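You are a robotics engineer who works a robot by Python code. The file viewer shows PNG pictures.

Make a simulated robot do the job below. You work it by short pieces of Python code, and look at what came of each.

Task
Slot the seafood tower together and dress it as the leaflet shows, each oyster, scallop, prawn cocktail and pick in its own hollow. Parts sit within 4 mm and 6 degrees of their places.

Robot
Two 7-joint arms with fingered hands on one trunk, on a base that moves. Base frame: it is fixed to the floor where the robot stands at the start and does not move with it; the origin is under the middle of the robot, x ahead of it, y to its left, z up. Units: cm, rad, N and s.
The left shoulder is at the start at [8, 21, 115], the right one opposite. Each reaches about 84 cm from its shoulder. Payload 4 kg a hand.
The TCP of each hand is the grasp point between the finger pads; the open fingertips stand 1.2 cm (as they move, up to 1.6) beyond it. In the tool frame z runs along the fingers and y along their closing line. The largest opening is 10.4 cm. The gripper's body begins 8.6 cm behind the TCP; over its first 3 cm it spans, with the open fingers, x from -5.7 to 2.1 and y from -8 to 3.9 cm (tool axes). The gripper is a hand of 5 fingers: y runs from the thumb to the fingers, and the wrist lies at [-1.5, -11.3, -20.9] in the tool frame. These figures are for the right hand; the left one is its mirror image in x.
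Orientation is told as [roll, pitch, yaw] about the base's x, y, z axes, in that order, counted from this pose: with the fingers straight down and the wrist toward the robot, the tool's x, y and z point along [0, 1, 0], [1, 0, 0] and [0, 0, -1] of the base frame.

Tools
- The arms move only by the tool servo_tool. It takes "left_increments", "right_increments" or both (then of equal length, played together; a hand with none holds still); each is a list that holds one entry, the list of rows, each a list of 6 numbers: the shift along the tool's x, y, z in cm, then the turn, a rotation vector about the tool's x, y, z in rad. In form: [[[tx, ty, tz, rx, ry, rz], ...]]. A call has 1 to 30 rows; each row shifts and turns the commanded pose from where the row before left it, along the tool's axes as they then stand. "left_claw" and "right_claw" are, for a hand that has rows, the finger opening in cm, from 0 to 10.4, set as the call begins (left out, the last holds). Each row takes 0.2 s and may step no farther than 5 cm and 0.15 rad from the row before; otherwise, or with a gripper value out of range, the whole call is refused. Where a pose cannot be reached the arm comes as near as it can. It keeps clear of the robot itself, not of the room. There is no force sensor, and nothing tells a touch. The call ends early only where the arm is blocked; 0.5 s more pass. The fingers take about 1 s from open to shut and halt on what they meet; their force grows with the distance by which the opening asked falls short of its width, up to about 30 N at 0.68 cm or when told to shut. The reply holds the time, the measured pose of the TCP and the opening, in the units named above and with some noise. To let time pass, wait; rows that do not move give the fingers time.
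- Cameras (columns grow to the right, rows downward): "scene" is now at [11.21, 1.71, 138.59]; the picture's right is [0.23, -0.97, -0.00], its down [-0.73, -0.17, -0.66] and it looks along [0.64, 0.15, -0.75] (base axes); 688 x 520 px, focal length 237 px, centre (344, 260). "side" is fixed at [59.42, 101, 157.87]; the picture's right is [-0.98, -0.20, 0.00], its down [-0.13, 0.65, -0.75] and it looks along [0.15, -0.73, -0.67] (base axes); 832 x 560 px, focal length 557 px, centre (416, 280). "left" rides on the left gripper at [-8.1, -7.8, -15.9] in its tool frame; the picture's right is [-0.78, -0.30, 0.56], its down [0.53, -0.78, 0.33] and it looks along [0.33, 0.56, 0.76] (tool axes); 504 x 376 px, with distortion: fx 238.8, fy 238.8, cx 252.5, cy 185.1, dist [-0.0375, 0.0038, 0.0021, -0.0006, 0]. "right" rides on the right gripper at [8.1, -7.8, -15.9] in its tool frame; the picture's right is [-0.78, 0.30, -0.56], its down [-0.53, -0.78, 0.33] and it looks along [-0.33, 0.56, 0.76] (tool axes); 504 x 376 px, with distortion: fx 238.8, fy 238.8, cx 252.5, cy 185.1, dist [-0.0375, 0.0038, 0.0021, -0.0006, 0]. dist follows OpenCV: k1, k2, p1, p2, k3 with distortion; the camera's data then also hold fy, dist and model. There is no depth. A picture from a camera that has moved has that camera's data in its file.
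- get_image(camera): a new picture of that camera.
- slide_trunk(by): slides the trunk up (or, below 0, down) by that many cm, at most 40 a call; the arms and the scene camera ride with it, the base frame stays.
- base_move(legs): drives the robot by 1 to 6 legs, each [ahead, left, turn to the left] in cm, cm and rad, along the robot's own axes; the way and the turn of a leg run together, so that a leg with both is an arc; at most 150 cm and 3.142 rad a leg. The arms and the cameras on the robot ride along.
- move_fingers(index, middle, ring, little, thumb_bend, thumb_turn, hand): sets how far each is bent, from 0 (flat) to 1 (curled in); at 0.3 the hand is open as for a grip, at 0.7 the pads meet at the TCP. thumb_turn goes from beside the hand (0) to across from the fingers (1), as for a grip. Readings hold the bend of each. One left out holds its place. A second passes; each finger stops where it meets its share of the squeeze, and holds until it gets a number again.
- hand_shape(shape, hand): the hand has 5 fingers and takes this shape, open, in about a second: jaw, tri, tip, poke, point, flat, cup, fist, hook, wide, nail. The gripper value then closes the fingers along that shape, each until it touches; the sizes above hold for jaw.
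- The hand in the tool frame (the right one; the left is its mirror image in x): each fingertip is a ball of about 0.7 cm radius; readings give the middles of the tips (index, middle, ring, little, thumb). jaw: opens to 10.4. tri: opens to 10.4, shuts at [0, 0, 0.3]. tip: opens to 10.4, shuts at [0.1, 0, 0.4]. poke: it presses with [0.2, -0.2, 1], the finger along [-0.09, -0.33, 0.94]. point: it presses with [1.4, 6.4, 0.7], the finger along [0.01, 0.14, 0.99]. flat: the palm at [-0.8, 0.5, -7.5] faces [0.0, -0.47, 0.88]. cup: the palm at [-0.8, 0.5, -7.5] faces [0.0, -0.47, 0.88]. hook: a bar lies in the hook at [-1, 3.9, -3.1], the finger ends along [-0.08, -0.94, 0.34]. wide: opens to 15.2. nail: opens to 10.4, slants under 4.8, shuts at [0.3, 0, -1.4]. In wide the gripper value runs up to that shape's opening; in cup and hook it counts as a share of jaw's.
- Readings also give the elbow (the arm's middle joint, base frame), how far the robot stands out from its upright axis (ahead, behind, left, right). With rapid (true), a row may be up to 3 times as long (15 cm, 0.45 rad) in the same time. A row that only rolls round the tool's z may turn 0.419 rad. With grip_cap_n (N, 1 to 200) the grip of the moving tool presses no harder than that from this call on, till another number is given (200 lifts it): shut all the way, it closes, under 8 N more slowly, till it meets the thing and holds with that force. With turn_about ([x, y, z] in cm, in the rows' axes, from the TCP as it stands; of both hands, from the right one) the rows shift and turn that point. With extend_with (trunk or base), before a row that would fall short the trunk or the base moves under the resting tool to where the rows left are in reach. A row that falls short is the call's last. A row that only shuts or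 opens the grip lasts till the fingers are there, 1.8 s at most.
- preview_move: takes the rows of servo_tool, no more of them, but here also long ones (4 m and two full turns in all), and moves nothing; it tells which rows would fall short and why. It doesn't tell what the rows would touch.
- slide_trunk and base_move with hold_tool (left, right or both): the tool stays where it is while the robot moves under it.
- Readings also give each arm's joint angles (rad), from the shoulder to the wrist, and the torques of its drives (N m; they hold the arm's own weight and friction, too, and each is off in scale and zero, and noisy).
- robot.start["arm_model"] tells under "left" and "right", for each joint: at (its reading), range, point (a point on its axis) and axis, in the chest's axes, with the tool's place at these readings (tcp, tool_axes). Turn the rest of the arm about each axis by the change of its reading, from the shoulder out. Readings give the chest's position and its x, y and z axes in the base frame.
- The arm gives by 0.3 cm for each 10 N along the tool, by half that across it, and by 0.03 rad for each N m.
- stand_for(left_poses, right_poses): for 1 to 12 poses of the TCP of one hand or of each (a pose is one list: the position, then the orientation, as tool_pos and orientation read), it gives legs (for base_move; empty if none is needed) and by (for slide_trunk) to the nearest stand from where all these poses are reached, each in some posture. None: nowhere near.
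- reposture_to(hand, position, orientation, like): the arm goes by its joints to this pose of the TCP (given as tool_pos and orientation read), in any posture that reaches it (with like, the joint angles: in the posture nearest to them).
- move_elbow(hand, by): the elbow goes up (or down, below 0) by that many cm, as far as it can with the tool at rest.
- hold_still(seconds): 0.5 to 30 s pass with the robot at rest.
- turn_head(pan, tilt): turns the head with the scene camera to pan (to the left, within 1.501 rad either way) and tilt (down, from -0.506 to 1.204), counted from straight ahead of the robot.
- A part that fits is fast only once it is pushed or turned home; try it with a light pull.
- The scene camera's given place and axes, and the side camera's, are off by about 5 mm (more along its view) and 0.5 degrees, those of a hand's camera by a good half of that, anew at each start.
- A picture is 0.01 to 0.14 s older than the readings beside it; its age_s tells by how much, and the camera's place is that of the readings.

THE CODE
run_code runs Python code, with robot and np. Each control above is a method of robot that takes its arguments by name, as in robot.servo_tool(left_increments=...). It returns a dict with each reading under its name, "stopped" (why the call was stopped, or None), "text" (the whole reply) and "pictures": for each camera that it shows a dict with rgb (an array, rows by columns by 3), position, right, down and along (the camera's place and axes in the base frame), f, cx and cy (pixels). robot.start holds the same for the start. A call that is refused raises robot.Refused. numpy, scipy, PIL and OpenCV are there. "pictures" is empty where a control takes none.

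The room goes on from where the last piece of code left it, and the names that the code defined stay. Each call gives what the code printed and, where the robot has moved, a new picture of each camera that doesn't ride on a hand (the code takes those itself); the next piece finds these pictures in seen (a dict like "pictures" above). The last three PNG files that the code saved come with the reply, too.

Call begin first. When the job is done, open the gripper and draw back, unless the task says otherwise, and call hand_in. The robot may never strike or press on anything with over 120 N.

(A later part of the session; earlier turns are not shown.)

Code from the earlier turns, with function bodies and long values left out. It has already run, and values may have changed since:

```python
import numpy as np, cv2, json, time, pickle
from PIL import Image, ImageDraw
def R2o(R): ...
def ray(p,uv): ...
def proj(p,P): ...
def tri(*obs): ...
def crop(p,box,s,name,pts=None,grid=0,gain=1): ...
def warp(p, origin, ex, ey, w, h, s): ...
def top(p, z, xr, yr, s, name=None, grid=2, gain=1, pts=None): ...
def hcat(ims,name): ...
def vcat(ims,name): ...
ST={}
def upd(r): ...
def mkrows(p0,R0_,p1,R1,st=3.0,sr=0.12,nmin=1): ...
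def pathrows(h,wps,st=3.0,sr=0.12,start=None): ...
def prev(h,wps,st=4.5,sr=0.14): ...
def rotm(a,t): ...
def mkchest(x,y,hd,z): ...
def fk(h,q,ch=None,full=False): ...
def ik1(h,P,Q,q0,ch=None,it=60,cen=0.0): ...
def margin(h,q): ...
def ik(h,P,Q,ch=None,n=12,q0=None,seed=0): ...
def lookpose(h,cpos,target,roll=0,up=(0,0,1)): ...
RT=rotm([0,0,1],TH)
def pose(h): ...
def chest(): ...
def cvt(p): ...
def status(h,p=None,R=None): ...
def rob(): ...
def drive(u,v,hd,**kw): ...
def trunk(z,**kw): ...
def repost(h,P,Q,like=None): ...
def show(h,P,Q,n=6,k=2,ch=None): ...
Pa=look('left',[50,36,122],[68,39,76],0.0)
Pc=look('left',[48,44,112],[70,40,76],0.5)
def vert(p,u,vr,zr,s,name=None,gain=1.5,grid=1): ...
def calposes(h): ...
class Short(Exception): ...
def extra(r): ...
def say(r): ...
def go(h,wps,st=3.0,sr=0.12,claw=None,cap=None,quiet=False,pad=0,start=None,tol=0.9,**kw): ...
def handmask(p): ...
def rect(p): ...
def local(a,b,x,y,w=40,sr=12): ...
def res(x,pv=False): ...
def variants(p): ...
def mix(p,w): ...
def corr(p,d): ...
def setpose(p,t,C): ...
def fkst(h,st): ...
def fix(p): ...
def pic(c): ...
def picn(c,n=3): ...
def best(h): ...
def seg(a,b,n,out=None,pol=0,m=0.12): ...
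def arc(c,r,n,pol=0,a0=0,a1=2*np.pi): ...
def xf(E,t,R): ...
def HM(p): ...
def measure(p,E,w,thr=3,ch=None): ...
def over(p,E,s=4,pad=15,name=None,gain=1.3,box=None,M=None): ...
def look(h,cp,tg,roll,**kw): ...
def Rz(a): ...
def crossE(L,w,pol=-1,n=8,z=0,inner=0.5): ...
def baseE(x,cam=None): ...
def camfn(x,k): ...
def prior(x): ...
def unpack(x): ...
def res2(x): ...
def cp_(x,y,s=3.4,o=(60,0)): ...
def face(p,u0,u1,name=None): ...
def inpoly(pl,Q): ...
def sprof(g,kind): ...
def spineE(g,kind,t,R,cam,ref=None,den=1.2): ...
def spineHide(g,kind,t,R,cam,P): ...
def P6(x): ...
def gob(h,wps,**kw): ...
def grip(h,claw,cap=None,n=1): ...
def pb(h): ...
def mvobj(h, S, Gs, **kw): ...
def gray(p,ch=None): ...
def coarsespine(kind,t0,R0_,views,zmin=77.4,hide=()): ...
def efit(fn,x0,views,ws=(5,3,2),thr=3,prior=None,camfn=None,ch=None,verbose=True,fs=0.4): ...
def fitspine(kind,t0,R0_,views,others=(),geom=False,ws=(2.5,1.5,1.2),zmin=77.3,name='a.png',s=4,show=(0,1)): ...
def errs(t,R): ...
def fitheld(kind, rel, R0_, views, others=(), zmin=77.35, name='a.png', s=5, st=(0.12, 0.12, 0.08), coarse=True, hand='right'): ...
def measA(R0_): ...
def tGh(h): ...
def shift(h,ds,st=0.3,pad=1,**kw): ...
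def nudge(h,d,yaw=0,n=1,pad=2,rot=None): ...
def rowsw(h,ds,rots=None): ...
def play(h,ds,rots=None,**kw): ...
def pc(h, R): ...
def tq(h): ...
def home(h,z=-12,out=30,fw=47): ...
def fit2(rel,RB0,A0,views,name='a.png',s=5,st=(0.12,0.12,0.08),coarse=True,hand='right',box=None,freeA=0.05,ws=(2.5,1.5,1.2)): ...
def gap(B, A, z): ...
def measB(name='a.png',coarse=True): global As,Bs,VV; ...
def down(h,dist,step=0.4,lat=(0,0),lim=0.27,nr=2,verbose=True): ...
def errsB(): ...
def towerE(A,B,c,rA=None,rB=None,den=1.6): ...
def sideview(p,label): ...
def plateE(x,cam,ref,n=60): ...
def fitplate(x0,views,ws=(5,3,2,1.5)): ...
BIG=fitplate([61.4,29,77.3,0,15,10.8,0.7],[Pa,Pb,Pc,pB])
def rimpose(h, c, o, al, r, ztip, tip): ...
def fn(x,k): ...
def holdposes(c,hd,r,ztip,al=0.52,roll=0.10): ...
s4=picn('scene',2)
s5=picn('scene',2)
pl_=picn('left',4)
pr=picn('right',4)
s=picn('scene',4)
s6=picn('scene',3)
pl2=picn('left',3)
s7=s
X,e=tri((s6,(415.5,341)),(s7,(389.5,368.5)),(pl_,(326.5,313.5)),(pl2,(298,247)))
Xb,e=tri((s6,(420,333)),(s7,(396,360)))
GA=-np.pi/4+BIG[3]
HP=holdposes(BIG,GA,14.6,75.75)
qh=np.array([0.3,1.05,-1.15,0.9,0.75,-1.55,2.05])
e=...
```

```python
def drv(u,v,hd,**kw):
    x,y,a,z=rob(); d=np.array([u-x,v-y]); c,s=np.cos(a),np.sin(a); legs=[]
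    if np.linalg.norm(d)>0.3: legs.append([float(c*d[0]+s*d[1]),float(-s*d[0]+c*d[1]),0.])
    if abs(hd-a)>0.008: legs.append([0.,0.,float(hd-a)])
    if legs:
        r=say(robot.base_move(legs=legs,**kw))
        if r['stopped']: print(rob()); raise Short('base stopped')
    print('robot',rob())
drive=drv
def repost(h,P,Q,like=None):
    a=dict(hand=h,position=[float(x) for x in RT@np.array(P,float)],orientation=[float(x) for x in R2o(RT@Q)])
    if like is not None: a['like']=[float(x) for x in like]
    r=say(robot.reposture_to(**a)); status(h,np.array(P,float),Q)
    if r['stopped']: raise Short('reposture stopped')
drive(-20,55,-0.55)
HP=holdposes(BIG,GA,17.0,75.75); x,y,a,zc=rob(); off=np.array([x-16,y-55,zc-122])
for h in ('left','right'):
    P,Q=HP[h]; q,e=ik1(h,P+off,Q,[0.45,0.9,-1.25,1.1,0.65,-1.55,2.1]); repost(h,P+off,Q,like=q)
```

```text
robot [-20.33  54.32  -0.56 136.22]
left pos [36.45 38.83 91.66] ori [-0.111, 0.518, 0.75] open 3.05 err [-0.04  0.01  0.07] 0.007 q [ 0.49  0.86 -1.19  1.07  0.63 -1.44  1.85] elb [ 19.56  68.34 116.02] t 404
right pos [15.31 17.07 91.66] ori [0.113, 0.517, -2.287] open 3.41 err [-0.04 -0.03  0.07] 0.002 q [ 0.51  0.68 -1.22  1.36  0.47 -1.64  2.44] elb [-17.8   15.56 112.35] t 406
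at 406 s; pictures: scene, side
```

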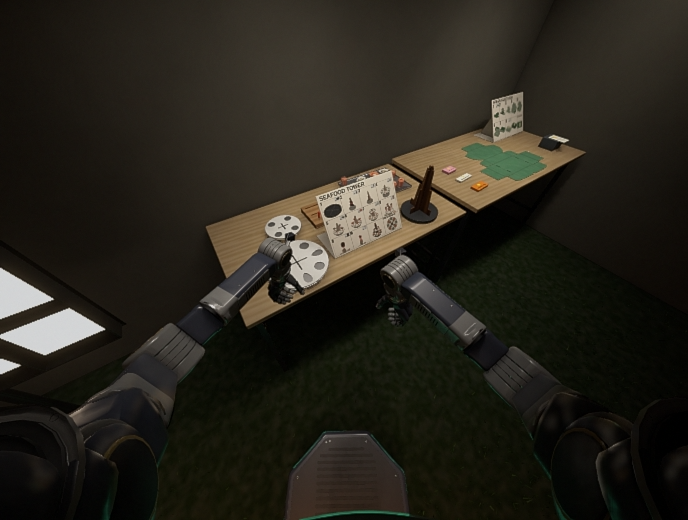

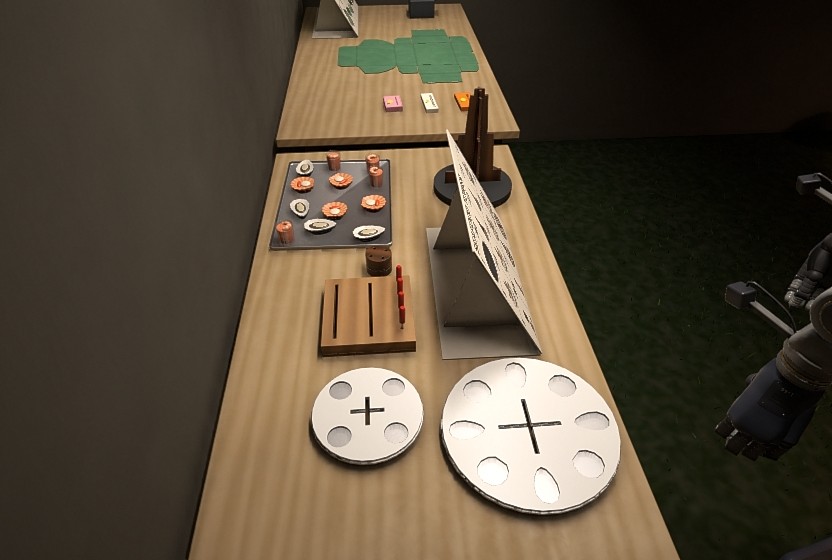

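```python
def fing(h,**kw):
    say(robot.move_fingers(hand=h,**kw)); print(h,np.array(ST[h+'_fingertips']).tolist(),ST[h+'_bend'])
for h in ('left','right'): fing(h,index=0.57,middle=0.57,ring=0.57,little=0.45,thumb_bend=0.36)
drive(4,55,-0.55); drive(16,55,-0.55)
status('left');status('right')
trunk(128)
HV=[picn('right',2),picn('left',2)]
hcat([over(p,plateE(BIG,p['position'],BIG),1.7,box=(0,0,504,376)) for p in HV],'a.png')
```

```text
left [[-0.64, 2.5, 0.45], [1.12, 2.5, 0.38], [2.88, 2.57, 0.04], [4.19, 3.89, -1.23], [0.53, -5.22, 0.39]] [0.56, 0.56, 0.56, 0.47, 0.36, 1.0]
right [[0.62, 2.49, 0.4], [-1.07, 2.46, 0.45], [-2.74, 2.54, 0.09], [-4.15, 3.48, -1.09], [-0.36, -5.17, 0.28]] [0.56, 0.56, 0.56, 0.5, 0.37, 1.0]
robot [  3.95  55.47  -0.55 136.19]
robot [ 16.12  54.93  -0.55 136.11]
left pos [72.87 39.73 91.6 ] ori [-0.111, 0.521, 0.748] open 6.28 q [ 0.49  0.86 -1.19  1.07  0.64 -1.44  1.85] elb [ 55.76  69.36 116.09] t 412
right pos [51.77 17.75 91.59] ori [0.113, 0.517, -2.285] open 6.28 q [ 0.51  0.68 -1.22  1.36  0.47 -1.65  2.44] elb [ 18.21  16.51 112.46] t 412
robot [ 16.07  54.95  -0.55 128.03]
at 414 s; pictures: scene, side, a.png
```

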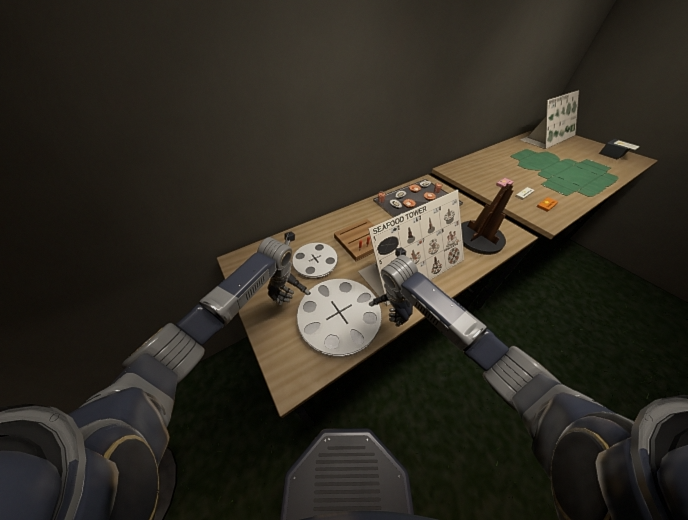

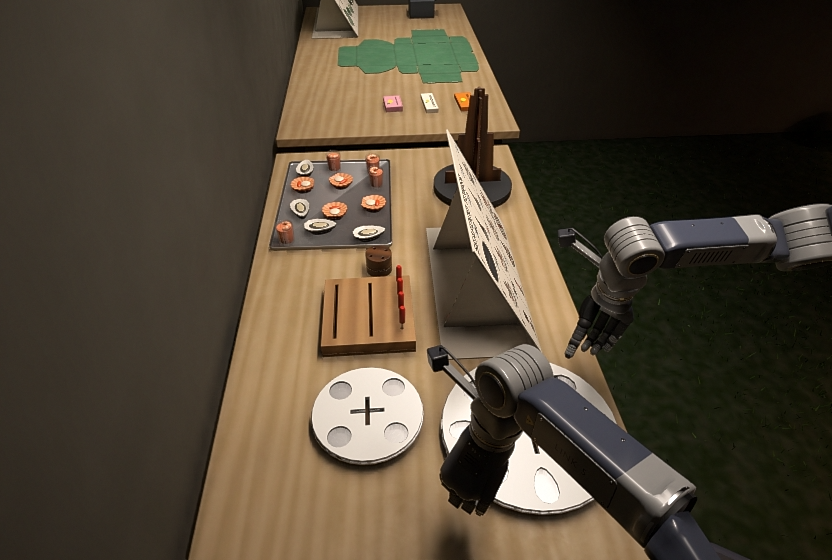

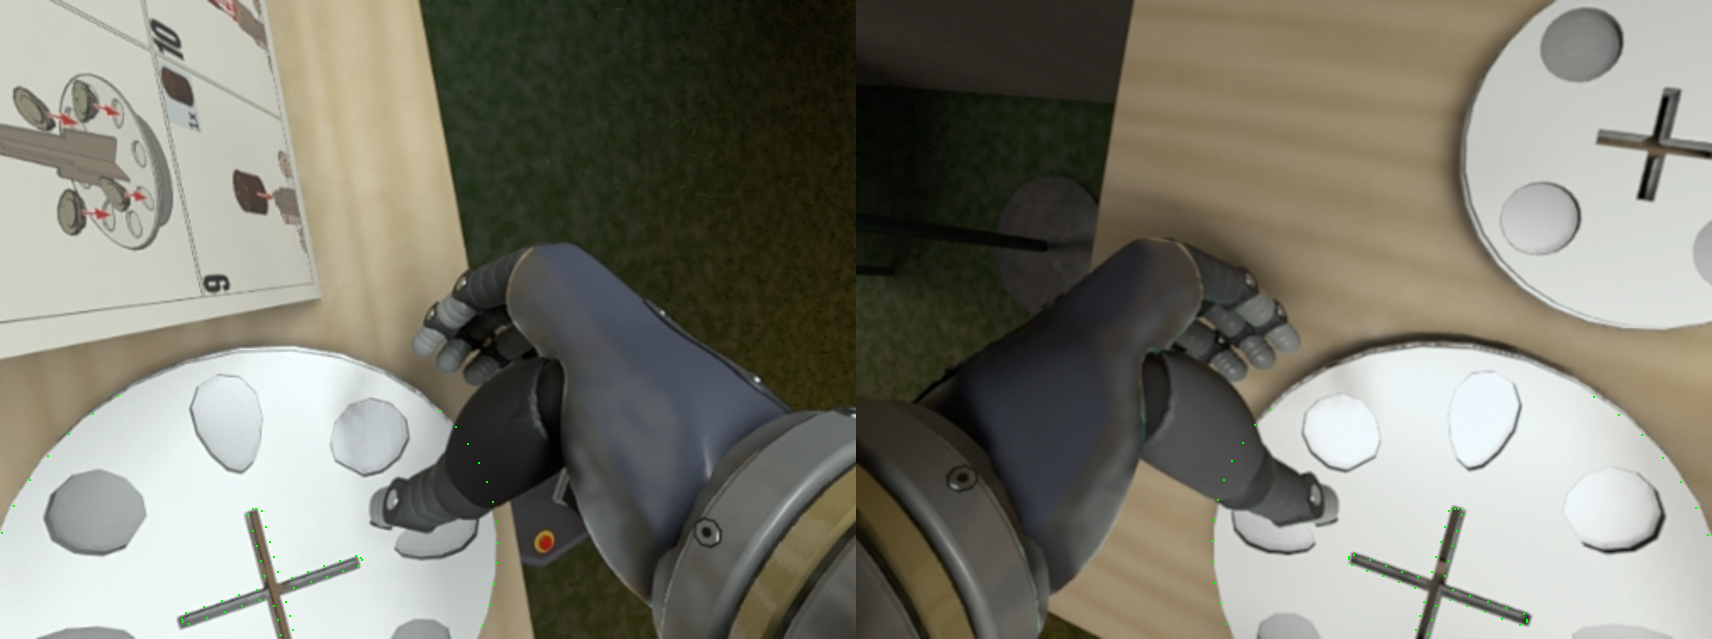

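```python
def go2(W,st=1.0,sr=0.05,pad=2,start=None,quiet=False,nmin=1,**kw):
    # W: list of {hand:(P,Q)}
    cur={h:(best(h) if start is None else start[h]) for h in('left','right')}; rows={'left':[],'right':[]}
    for w in W:
        n=max(nmin,*[len(mkrows(*cur[h],*w[h],st,sr)) for h in w])
        for h in rows: rows[h]+=mkrows(*cur[h],*w[h],999,99,n); cur[h]=w[h]
    for h in rows: rows[h]+=[[0.]*6]*pad
    while rows['left']:
        r=say(robot.servo_tool(left_increments=[rows['left'][:30]],right_increments=[rows['right'][:30]],**kw))
        for h in rows: rows[h]=rows[h][30:]
        if r['stopped'] or 'short' in r['text']: raise Short('two-hand move')
    if not quiet:
        for h in cur: status(h,*cur[h])
def play2(ds,rots=None,**kw):
    r=say(robot.servo_tool(left_increments=[rowsw('left',ds['left'],None if rots is None else rots['left'])],right_increments=[rowsw('right',ds['right'],None if rots is None else rots['right'])],**kw))
    if r['stopped'] or 'short' in r['text']: raise Short('two-hand move')
def tipsw(h):
    t,R=best(h); return np.array([t+R@np.array(f) for f in ST[h+'_fingertips']])
def tipinfo(c,ga):
    for h,s in(('left',1),('right',-1)):
        T=tipsw(h)-np.r_[c[:2],0]; print(h,'r',np.hypot(T[:,0],T[:,1]),'fw',T[:,:2]@[np.cos(ga),np.sin(ga)],'z',T[:,2],'tq',tq(h))
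BIG2=fitplate(list(BIG),HV+[Pa,Pc,pr],ws=(3,2,1.5))
TIP={'right':[-1.08,2.48,0.42],'left':[1.1,2.48,0.42]}
trunk(123.5)
go2([holdposes(BIG,GA,16.6,76.2)],st=0.4); tipinfo(BIG,GA)
```

```text
fit n [52, 53, 84, 86, 96] mad [0.18 0.12 0.16 0.14 0.19]
[61.659, 29.253, 77.53, 0.013, 14.581, 10.592, 0.767] [1.49 1.9  0.6  1.02 0.29]
robot [ 15.89  55.04  -0.55 123.6 ]
left pos [72.47 39.07 77.82] ori [-0.109, 0.521, 0.749] open 6.28 err [ 0.01 -0.09 -0.08] 0.008 q [ 0.46  0.85 -1.19  1.04  0.63 -1.41  1.85] elb [ 55.59  68.55 103.44] t 416
right pos [52.02 18.18 77.76] ori [0.113, 0.517, -2.285] open 6.28 err [ 0.02  0.03 -0.14] 0.002 q [ 0.49  0.67 -1.22  1.32  0.46 -1.61  2.44] elb [19.07 16.3  99.41] t 416
left r [16.61 16.54 16.85 19.02  9.85] fw [ 1.79  0.03 -1.74 -3.15  0.29] z [76.28 76.17 76.26 76.4  80.06] tq [ 0.23 11.6   4.14  3.85 -0.45  0.12 -0.02]
right r [16.68 16.65 16.87 19.12 10.01] fw [ 1.75  0.02 -1.62 -3.15  0.38] z [76.29 76.18 76.2  76.32 80.09] tq [-0.1   9.3   2.06  5.33 -0.36  0.08 -0.25]
at 416 s; pictures: scene, side
```

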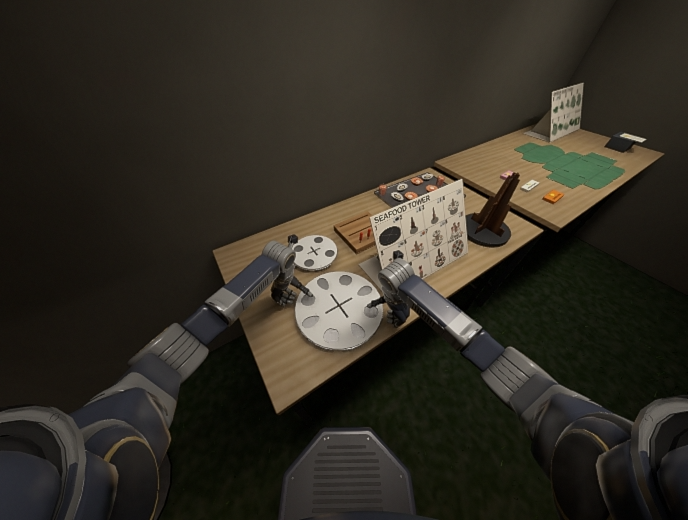

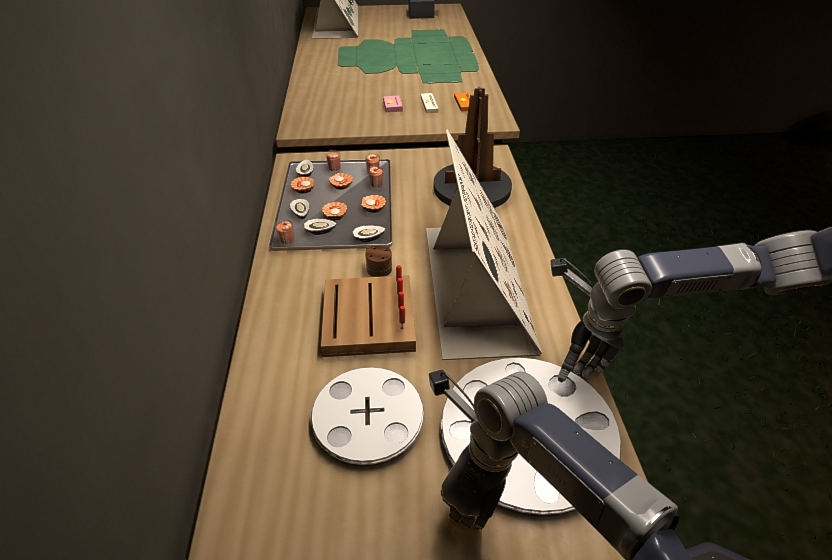

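```python
import inspect, time
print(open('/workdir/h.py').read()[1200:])
pl=picn('left');pr_=picn('right');ps=picn('side');pc=picn('scene')
hcat([Image.fromarray(pl['rgb']),Image.fromarray(pr_['rgb'])],None).resize((1800,672)).save('a.png')
Image.fromarray(ps['rgb']).resize((1664,1120),Image.LANCZOS).save('b.png')
Image.fromarray(pc['rgb']).resize((1376,1040),Image.LANCZOS).save('c.png')
tipinfo(BIG2,GA); print(BIG2,TIP, rob())
for h in ('left','right'): status(h); print(ST[h+'_fingertips'],ST[h+'_bend'])
```

```text
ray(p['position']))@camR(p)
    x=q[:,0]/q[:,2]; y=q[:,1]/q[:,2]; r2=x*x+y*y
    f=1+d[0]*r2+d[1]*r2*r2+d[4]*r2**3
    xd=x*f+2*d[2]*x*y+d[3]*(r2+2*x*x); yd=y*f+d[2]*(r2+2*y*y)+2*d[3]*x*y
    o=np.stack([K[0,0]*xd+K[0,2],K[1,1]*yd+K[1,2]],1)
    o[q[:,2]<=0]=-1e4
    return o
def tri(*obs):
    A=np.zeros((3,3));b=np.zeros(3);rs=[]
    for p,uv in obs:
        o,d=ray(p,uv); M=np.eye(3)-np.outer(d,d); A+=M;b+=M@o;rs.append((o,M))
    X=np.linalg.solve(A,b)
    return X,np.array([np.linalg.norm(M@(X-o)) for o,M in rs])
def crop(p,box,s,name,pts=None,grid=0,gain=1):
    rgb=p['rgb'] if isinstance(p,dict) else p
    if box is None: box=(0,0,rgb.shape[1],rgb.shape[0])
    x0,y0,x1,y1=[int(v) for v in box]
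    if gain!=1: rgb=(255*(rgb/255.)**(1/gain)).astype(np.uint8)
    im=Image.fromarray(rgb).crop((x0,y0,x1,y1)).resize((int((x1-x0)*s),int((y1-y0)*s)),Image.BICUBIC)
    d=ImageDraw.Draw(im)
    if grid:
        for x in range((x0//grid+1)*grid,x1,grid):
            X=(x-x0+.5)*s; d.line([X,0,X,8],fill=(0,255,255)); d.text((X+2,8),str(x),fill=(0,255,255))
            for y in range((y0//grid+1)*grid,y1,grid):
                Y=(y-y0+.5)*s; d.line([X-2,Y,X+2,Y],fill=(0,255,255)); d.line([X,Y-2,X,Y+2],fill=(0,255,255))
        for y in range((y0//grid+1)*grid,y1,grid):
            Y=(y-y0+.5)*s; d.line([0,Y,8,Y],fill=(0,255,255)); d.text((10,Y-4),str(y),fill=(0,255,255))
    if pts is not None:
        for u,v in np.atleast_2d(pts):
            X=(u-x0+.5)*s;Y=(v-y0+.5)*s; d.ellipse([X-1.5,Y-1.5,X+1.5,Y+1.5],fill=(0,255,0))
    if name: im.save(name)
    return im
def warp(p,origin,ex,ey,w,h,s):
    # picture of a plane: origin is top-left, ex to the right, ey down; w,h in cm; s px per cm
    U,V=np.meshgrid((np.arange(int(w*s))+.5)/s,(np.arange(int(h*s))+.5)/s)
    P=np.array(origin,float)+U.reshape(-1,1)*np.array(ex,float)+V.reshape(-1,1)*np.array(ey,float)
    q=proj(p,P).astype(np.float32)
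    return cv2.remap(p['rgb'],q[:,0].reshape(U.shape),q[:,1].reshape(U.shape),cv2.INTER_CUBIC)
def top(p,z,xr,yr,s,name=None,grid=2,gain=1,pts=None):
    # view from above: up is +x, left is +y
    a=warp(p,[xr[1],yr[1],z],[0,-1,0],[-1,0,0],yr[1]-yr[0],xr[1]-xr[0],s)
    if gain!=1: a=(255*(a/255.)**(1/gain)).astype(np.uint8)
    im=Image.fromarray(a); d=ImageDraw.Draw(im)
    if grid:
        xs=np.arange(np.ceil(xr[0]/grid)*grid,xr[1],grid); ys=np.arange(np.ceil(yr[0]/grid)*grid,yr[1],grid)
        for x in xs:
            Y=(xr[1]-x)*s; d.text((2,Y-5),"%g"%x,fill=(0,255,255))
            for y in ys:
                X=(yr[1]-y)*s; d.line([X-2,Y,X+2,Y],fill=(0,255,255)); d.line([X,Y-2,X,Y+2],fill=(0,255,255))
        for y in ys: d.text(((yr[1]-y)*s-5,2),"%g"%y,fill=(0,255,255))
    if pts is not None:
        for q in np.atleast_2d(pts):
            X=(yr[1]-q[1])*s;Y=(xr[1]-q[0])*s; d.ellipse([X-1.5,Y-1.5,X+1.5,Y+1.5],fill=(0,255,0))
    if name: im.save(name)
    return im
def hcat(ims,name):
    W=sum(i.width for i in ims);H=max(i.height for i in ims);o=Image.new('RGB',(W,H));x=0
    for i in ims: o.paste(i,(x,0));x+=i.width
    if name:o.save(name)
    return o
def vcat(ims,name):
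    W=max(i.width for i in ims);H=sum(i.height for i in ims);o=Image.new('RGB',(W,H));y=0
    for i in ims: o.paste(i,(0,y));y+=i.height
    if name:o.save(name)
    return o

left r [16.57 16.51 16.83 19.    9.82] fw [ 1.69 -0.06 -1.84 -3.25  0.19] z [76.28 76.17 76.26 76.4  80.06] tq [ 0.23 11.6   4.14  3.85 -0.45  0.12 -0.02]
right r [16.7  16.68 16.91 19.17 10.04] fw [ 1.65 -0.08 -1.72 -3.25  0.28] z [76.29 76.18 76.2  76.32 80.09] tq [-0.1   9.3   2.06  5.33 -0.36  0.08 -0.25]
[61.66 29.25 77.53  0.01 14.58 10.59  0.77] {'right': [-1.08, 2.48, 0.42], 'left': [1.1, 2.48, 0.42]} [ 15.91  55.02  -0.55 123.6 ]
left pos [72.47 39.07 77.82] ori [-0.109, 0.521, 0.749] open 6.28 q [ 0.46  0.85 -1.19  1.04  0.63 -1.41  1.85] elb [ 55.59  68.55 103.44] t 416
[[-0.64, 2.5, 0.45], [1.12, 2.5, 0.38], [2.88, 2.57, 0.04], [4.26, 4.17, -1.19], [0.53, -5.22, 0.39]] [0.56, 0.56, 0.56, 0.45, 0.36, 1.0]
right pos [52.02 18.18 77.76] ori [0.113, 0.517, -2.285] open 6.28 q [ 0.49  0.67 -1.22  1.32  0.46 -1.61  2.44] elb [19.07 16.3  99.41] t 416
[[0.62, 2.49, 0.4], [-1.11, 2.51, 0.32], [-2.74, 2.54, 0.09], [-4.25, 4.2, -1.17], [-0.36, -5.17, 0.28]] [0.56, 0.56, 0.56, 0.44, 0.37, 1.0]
at 416 s; pictures: a.png, b.png, c.png
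```

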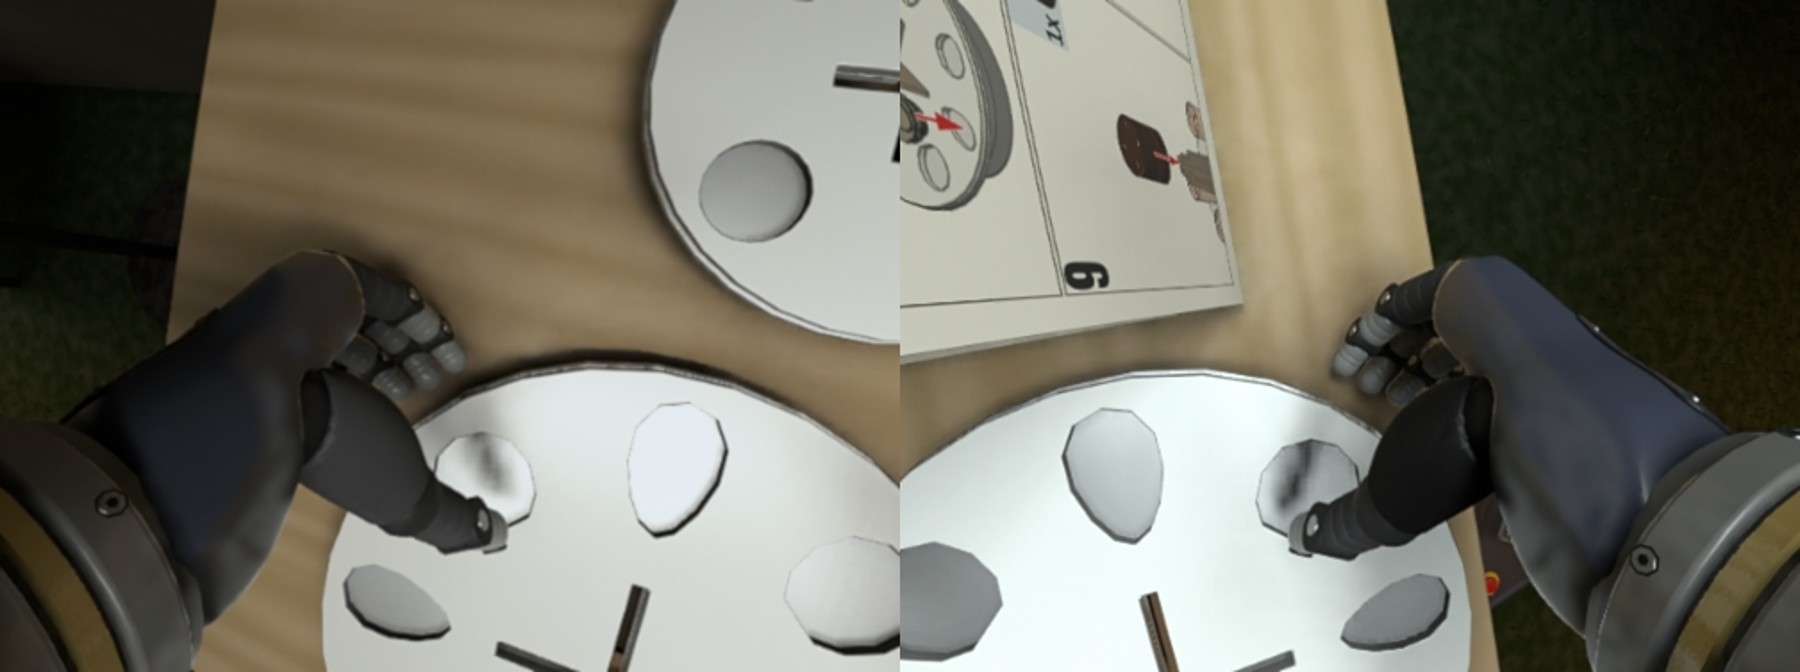

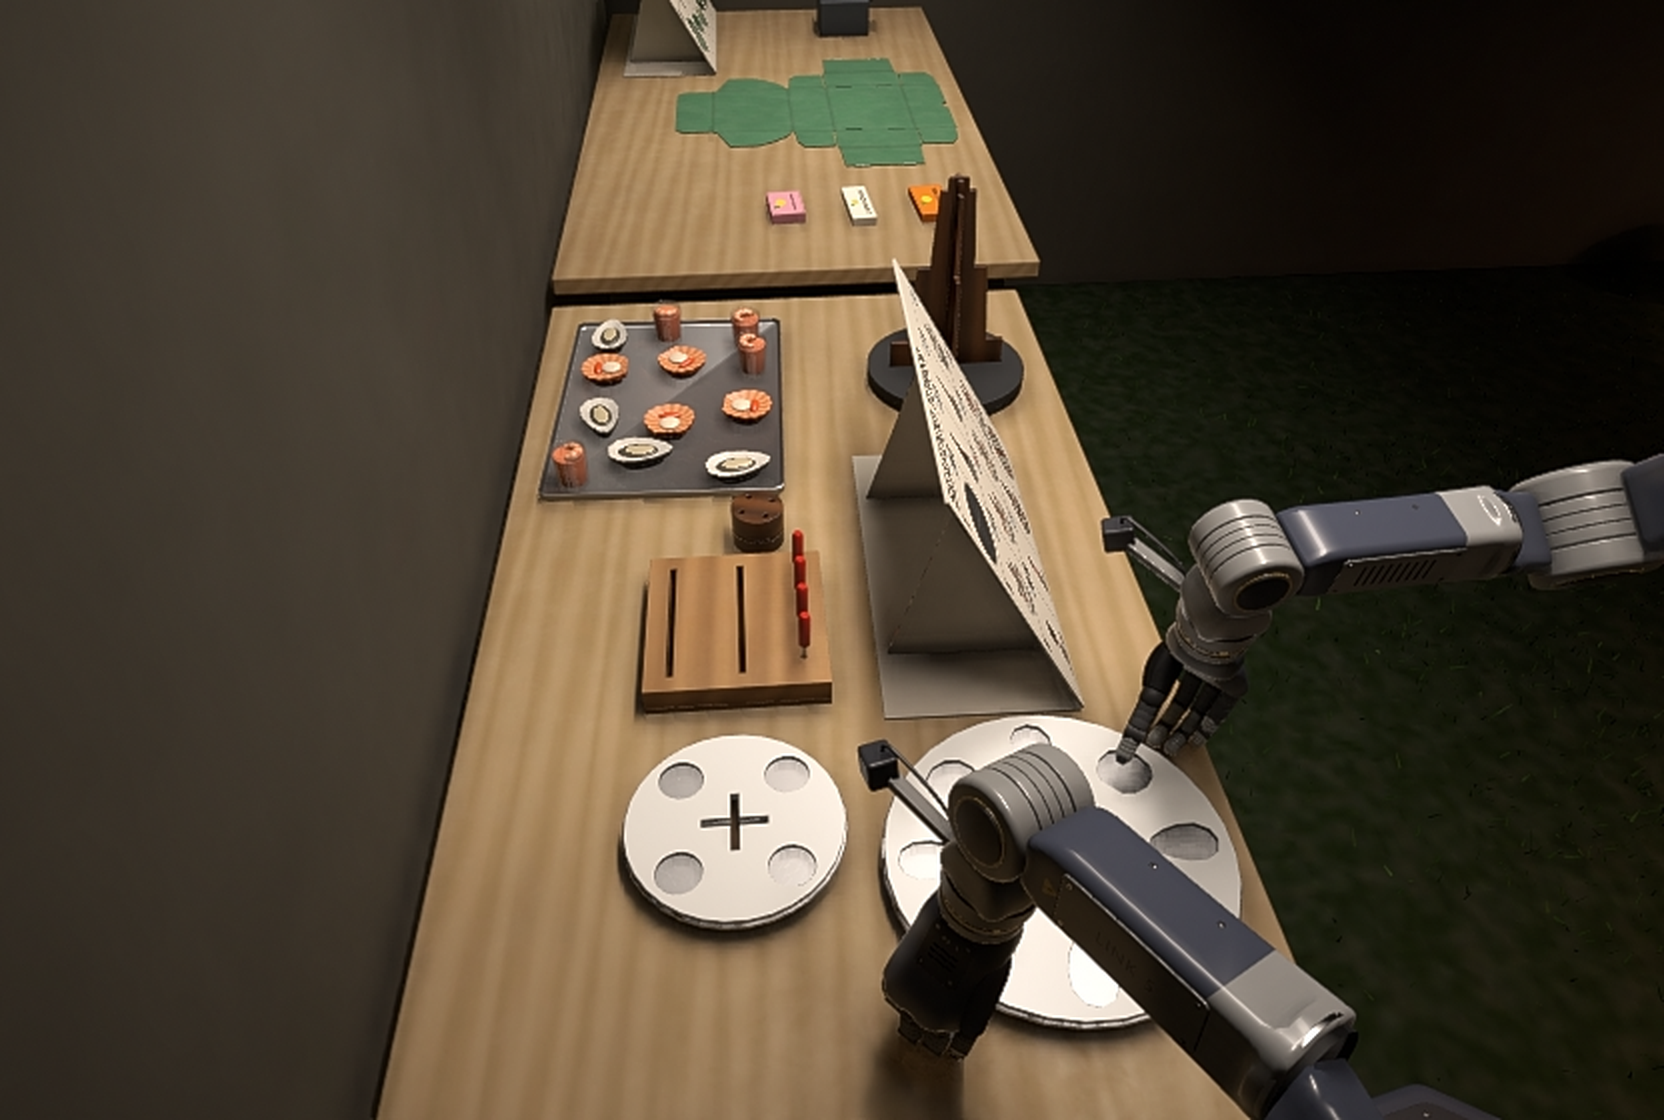

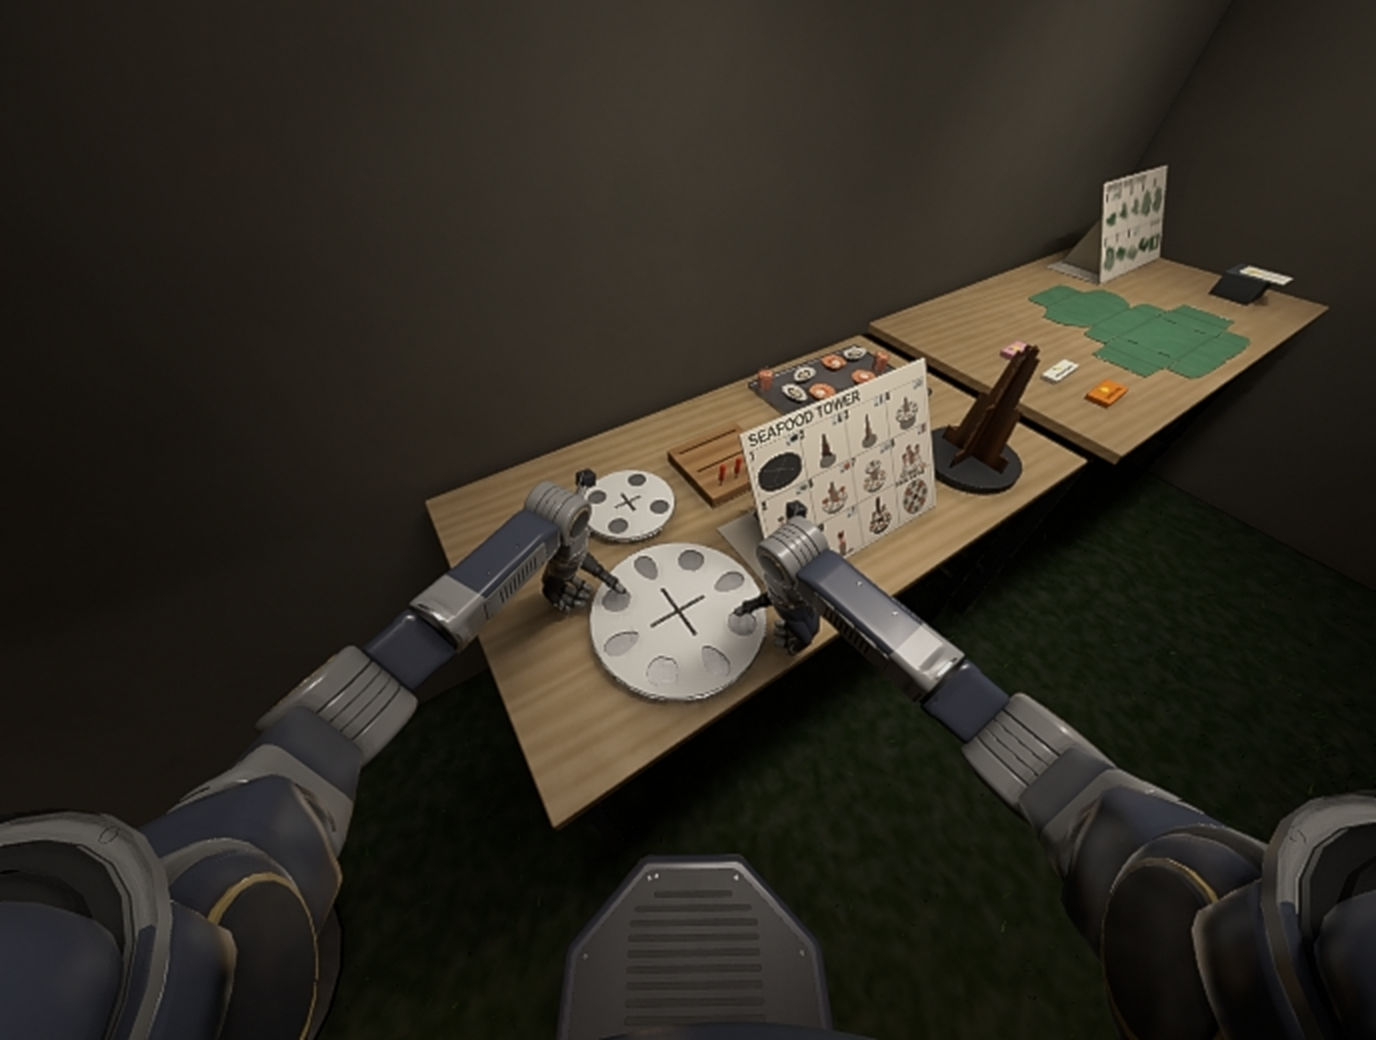

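```python
T0={h:tq(h) for h in('left','right')}
for i in range(2):
    play2({h:[[0,0,-0.125]]*2+[[0,0,0]]*2 for h in('left','right')})
    tipinfo(BIG2,GA)
```

```text
left r [16.55 16.49 16.81 18.98  9.8 ] fw [ 1.76  0.   -1.78 -3.18  0.24] z [76.12 76.01 76.1  76.24 79.89] tq [ 0.11 11.7   4.1   3.79 -0.48  0.09  0.  ]
right r [16.68 16.66 16.9  19.16 10.02] fw [ 1.6  -0.13 -1.77 -3.3   0.22] z [76.1  75.99 76.02 76.13 79.9 ] tq [-0.75  9.83  2.56  5.42 -0.36  0.03 -0.29]
left r [16.56 16.51 16.84 19.01  9.82] fw [ 1.65 -0.11 -1.89 -3.3   0.14] z [75.87 75.76 75.85 75.99 79.65] tq [ 0.08 11.87  4.14  3.78 -0.47  0.13  0.  ]
right r [16.78 16.7  16.98 19.24 10.11] fw [ 1.7   0.04 -1.67 -3.19  0.33] z [75.83 75.65 75.74 75.86 79.61] tq [-0.74  9.05  1.78  5.29 -0.11 -0.06 -0.26]
at 419 s; pictures: scene, side
```

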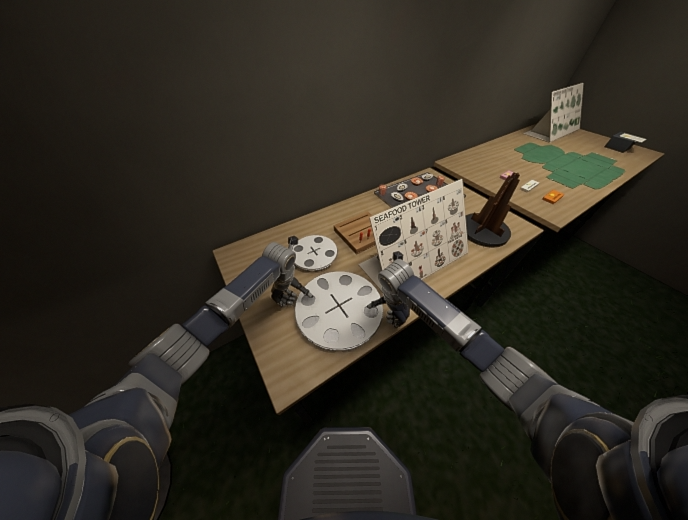

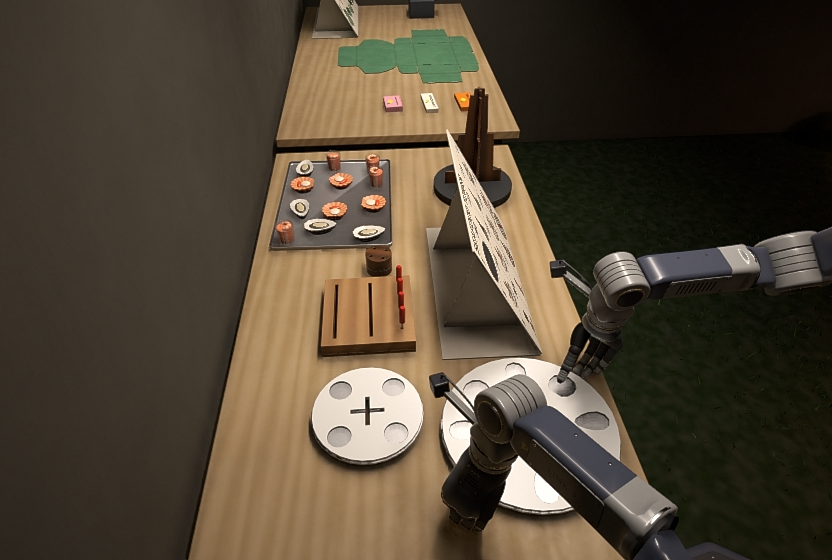

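```python
OL=np.array([-np.sin(GA),np.cos(GA),0]); OO={'left':OL,'right':-OL}
def plate_now(x0,ws=(6,3,2,1.5),name='a.png'):
    V=[picn('left',2),picn('right',2)]
    x=fitplate(x0,V,ws)
    if name: hcat([over(p,plateE(x,p['position'],x),1.75,box=(0,0,504,376)) for p in V],name)
    plate_now.V=V
    return x
play2({'left':[list(-OL*0.3+[0,0,-0.015])]*4+[[0,0,0]]*2,'right':[list(OL*0.33+[0,0,0.01])]*4+[[0,0,0]]*2}); tipinfo(BIG2,GA)
play2({'left':[list(-OL*0.2)]*3+[[0,0,0]]*2,'right':[list(OL*0.2)]*3+[[0,0,0]]*2}); tipinfo(BIG2,GA)
x=plate_now(BIG2)
```

```text
left r [15.45 15.52 15.75 17.94  8.69] fw [ 1.58 -0.17 -1.96 -3.37  0.06] z [75.81 75.67 75.8  75.94 79.56] tq [-0.68  9.93  3.54  2.85 -0.28  0.42  0.05]
right r [15.55 15.23 15.79 18.06  8.89] fw [ 1.54 -0.1  -1.83 -3.35  0.17] z [75.84 75.7  75.75 75.87 79.62] tq [-0.55  9.51  2.08  4.79 -0.17  0.23 -0.31]
left r [14.85 15.   15.1  17.29  8.07] fw [ 1.75  0.25 -1.79 -3.2   0.24] z [75.76 75.71 75.75 75.89 79.52] tq [-0.44 10.45  3.65  3.08 -0.19 -0.03 -0.09]
right r [14.98 14.64 15.19 17.47  8.29] fw [ 1.62 -0.01 -1.75 -3.27  0.26] z [75.87 75.73 75.78 75.91 79.64] tq [-1.18  9.24  1.66  5.61 -0.2   0.09 -0.21]
fit n [33, 31] mad [0.14 0.21]
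[61.754, 29.215, 77.69, 0.01, 14.481, 10.569, 0.795] [0.79 0.77]
at 422 s; pictures: scene, side, a.png
```

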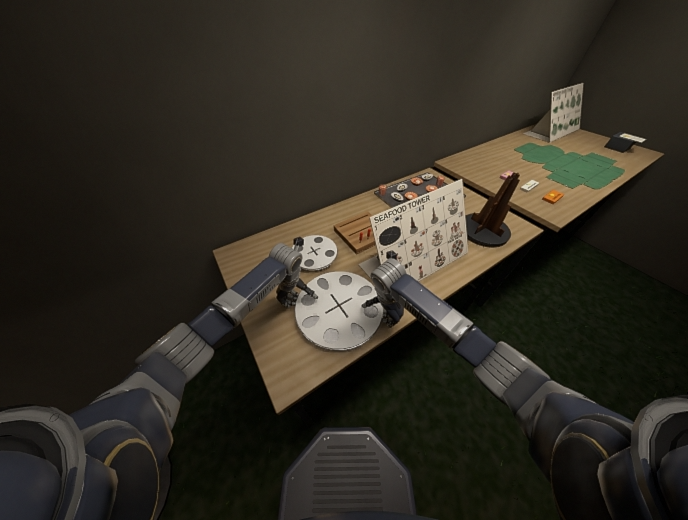

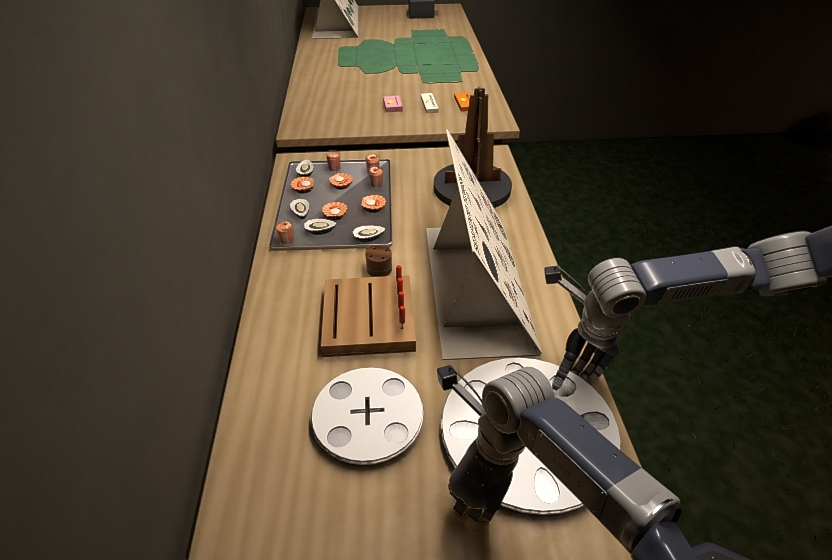

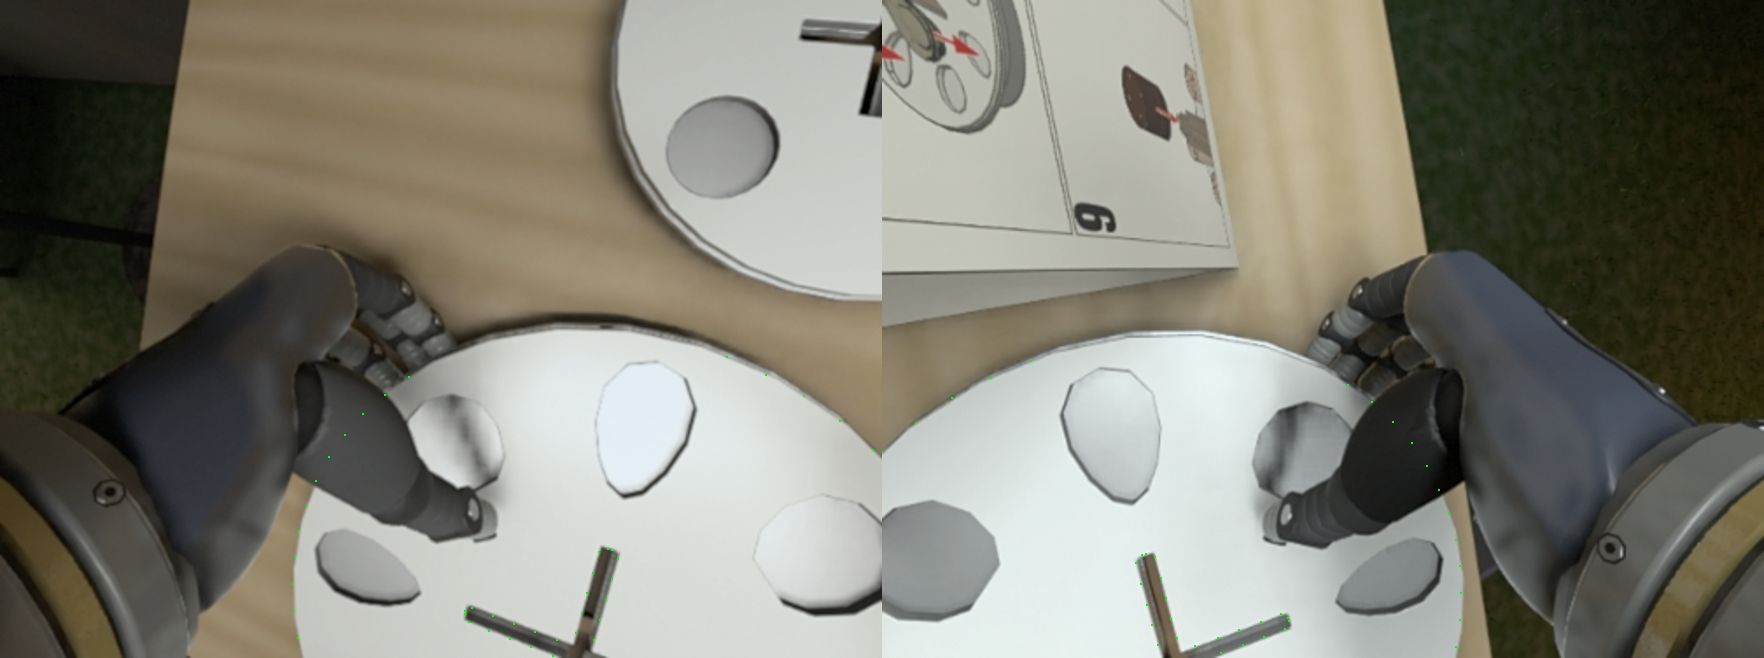

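```python
for i in range(2):
    play2({'left':[list(-OL*0.18)]*2+[[0,0,0]]*2,'right':[list(OL*0.18)]*2+[[0,0,0]]*2}); tipinfo(BIG2,GA)
    x=plate_now(x,(3,2,1.5))
for h in OO: print(ST[h+'_fingertips'],ST[h+'_bend'])
```

```text
left r [14.8  14.83 14.9  17.08  7.81] fw [ 1.7   0.18 -1.59 -3.19  0.18] z [75.83 75.68 75.87 75.95 79.52] tq [-1.35  9.81  3.47  3.85  0.39  0.03 -0.1 ]
right r [14.57 14.18 14.95 17.15  7.98] fw [ 1.66  0.05 -1.72 -3.24  0.31] z [75.73 75.66 75.83 75.95 79.67] tq [-1.61  9.03  1.58  5.84  0.22  0.91 -0.36]
fit n [35, 32] mad [0.13 0.19]
[61.735, 29.254, 77.622, 0.009, 14.53, 10.609, 0.8] [0.45 0.45]
left r [14.5  14.57 14.68 16.9   7.61] fw [ 1.58 -0.09 -1.69 -3.33  0.06] z [75.81 75.6  75.91 75.88 79.46] tq [-2.64  8.41  3.05  5.09  0.88  0.56 -0.1 ]
right r [14.65 14.07 14.82 16.94  7.76] fw [ 1.7   0.06 -1.53 -3.23  0.32] z [75.72 75.64 75.81 75.93 79.63] tq [-2.86  8.84  1.77  6.35  0.78  1.42 -0.37]
fit n [37, 35] mad [0.11 0.18]
[61.704, 29.301, 77.621, 0.012, 14.487, 10.574, 0.799] [0.36 0.36]
[[-0.62, 2.56, 0.37], [1.07, 2.72, 0.32], [2.63, 2.5, -0.09], [4.26, 4.17, -1.19], [0.53, -5.22, 0.39]] [0.55, 0.56, 0.57, 0.45, 0.36, 1.0]
[[0.63, 2.72, 0.47], [-1.01, 2.27, 0.63], [-2.57, 2.69, 0.01], [-4.25, 4.2, -1.17], [-0.36, -5.17, 0.28]] [0.54, 0.57, 0.55, 0.44, 0.37, 1.0]
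at 424 s; pictures: scene, side, a.png
```

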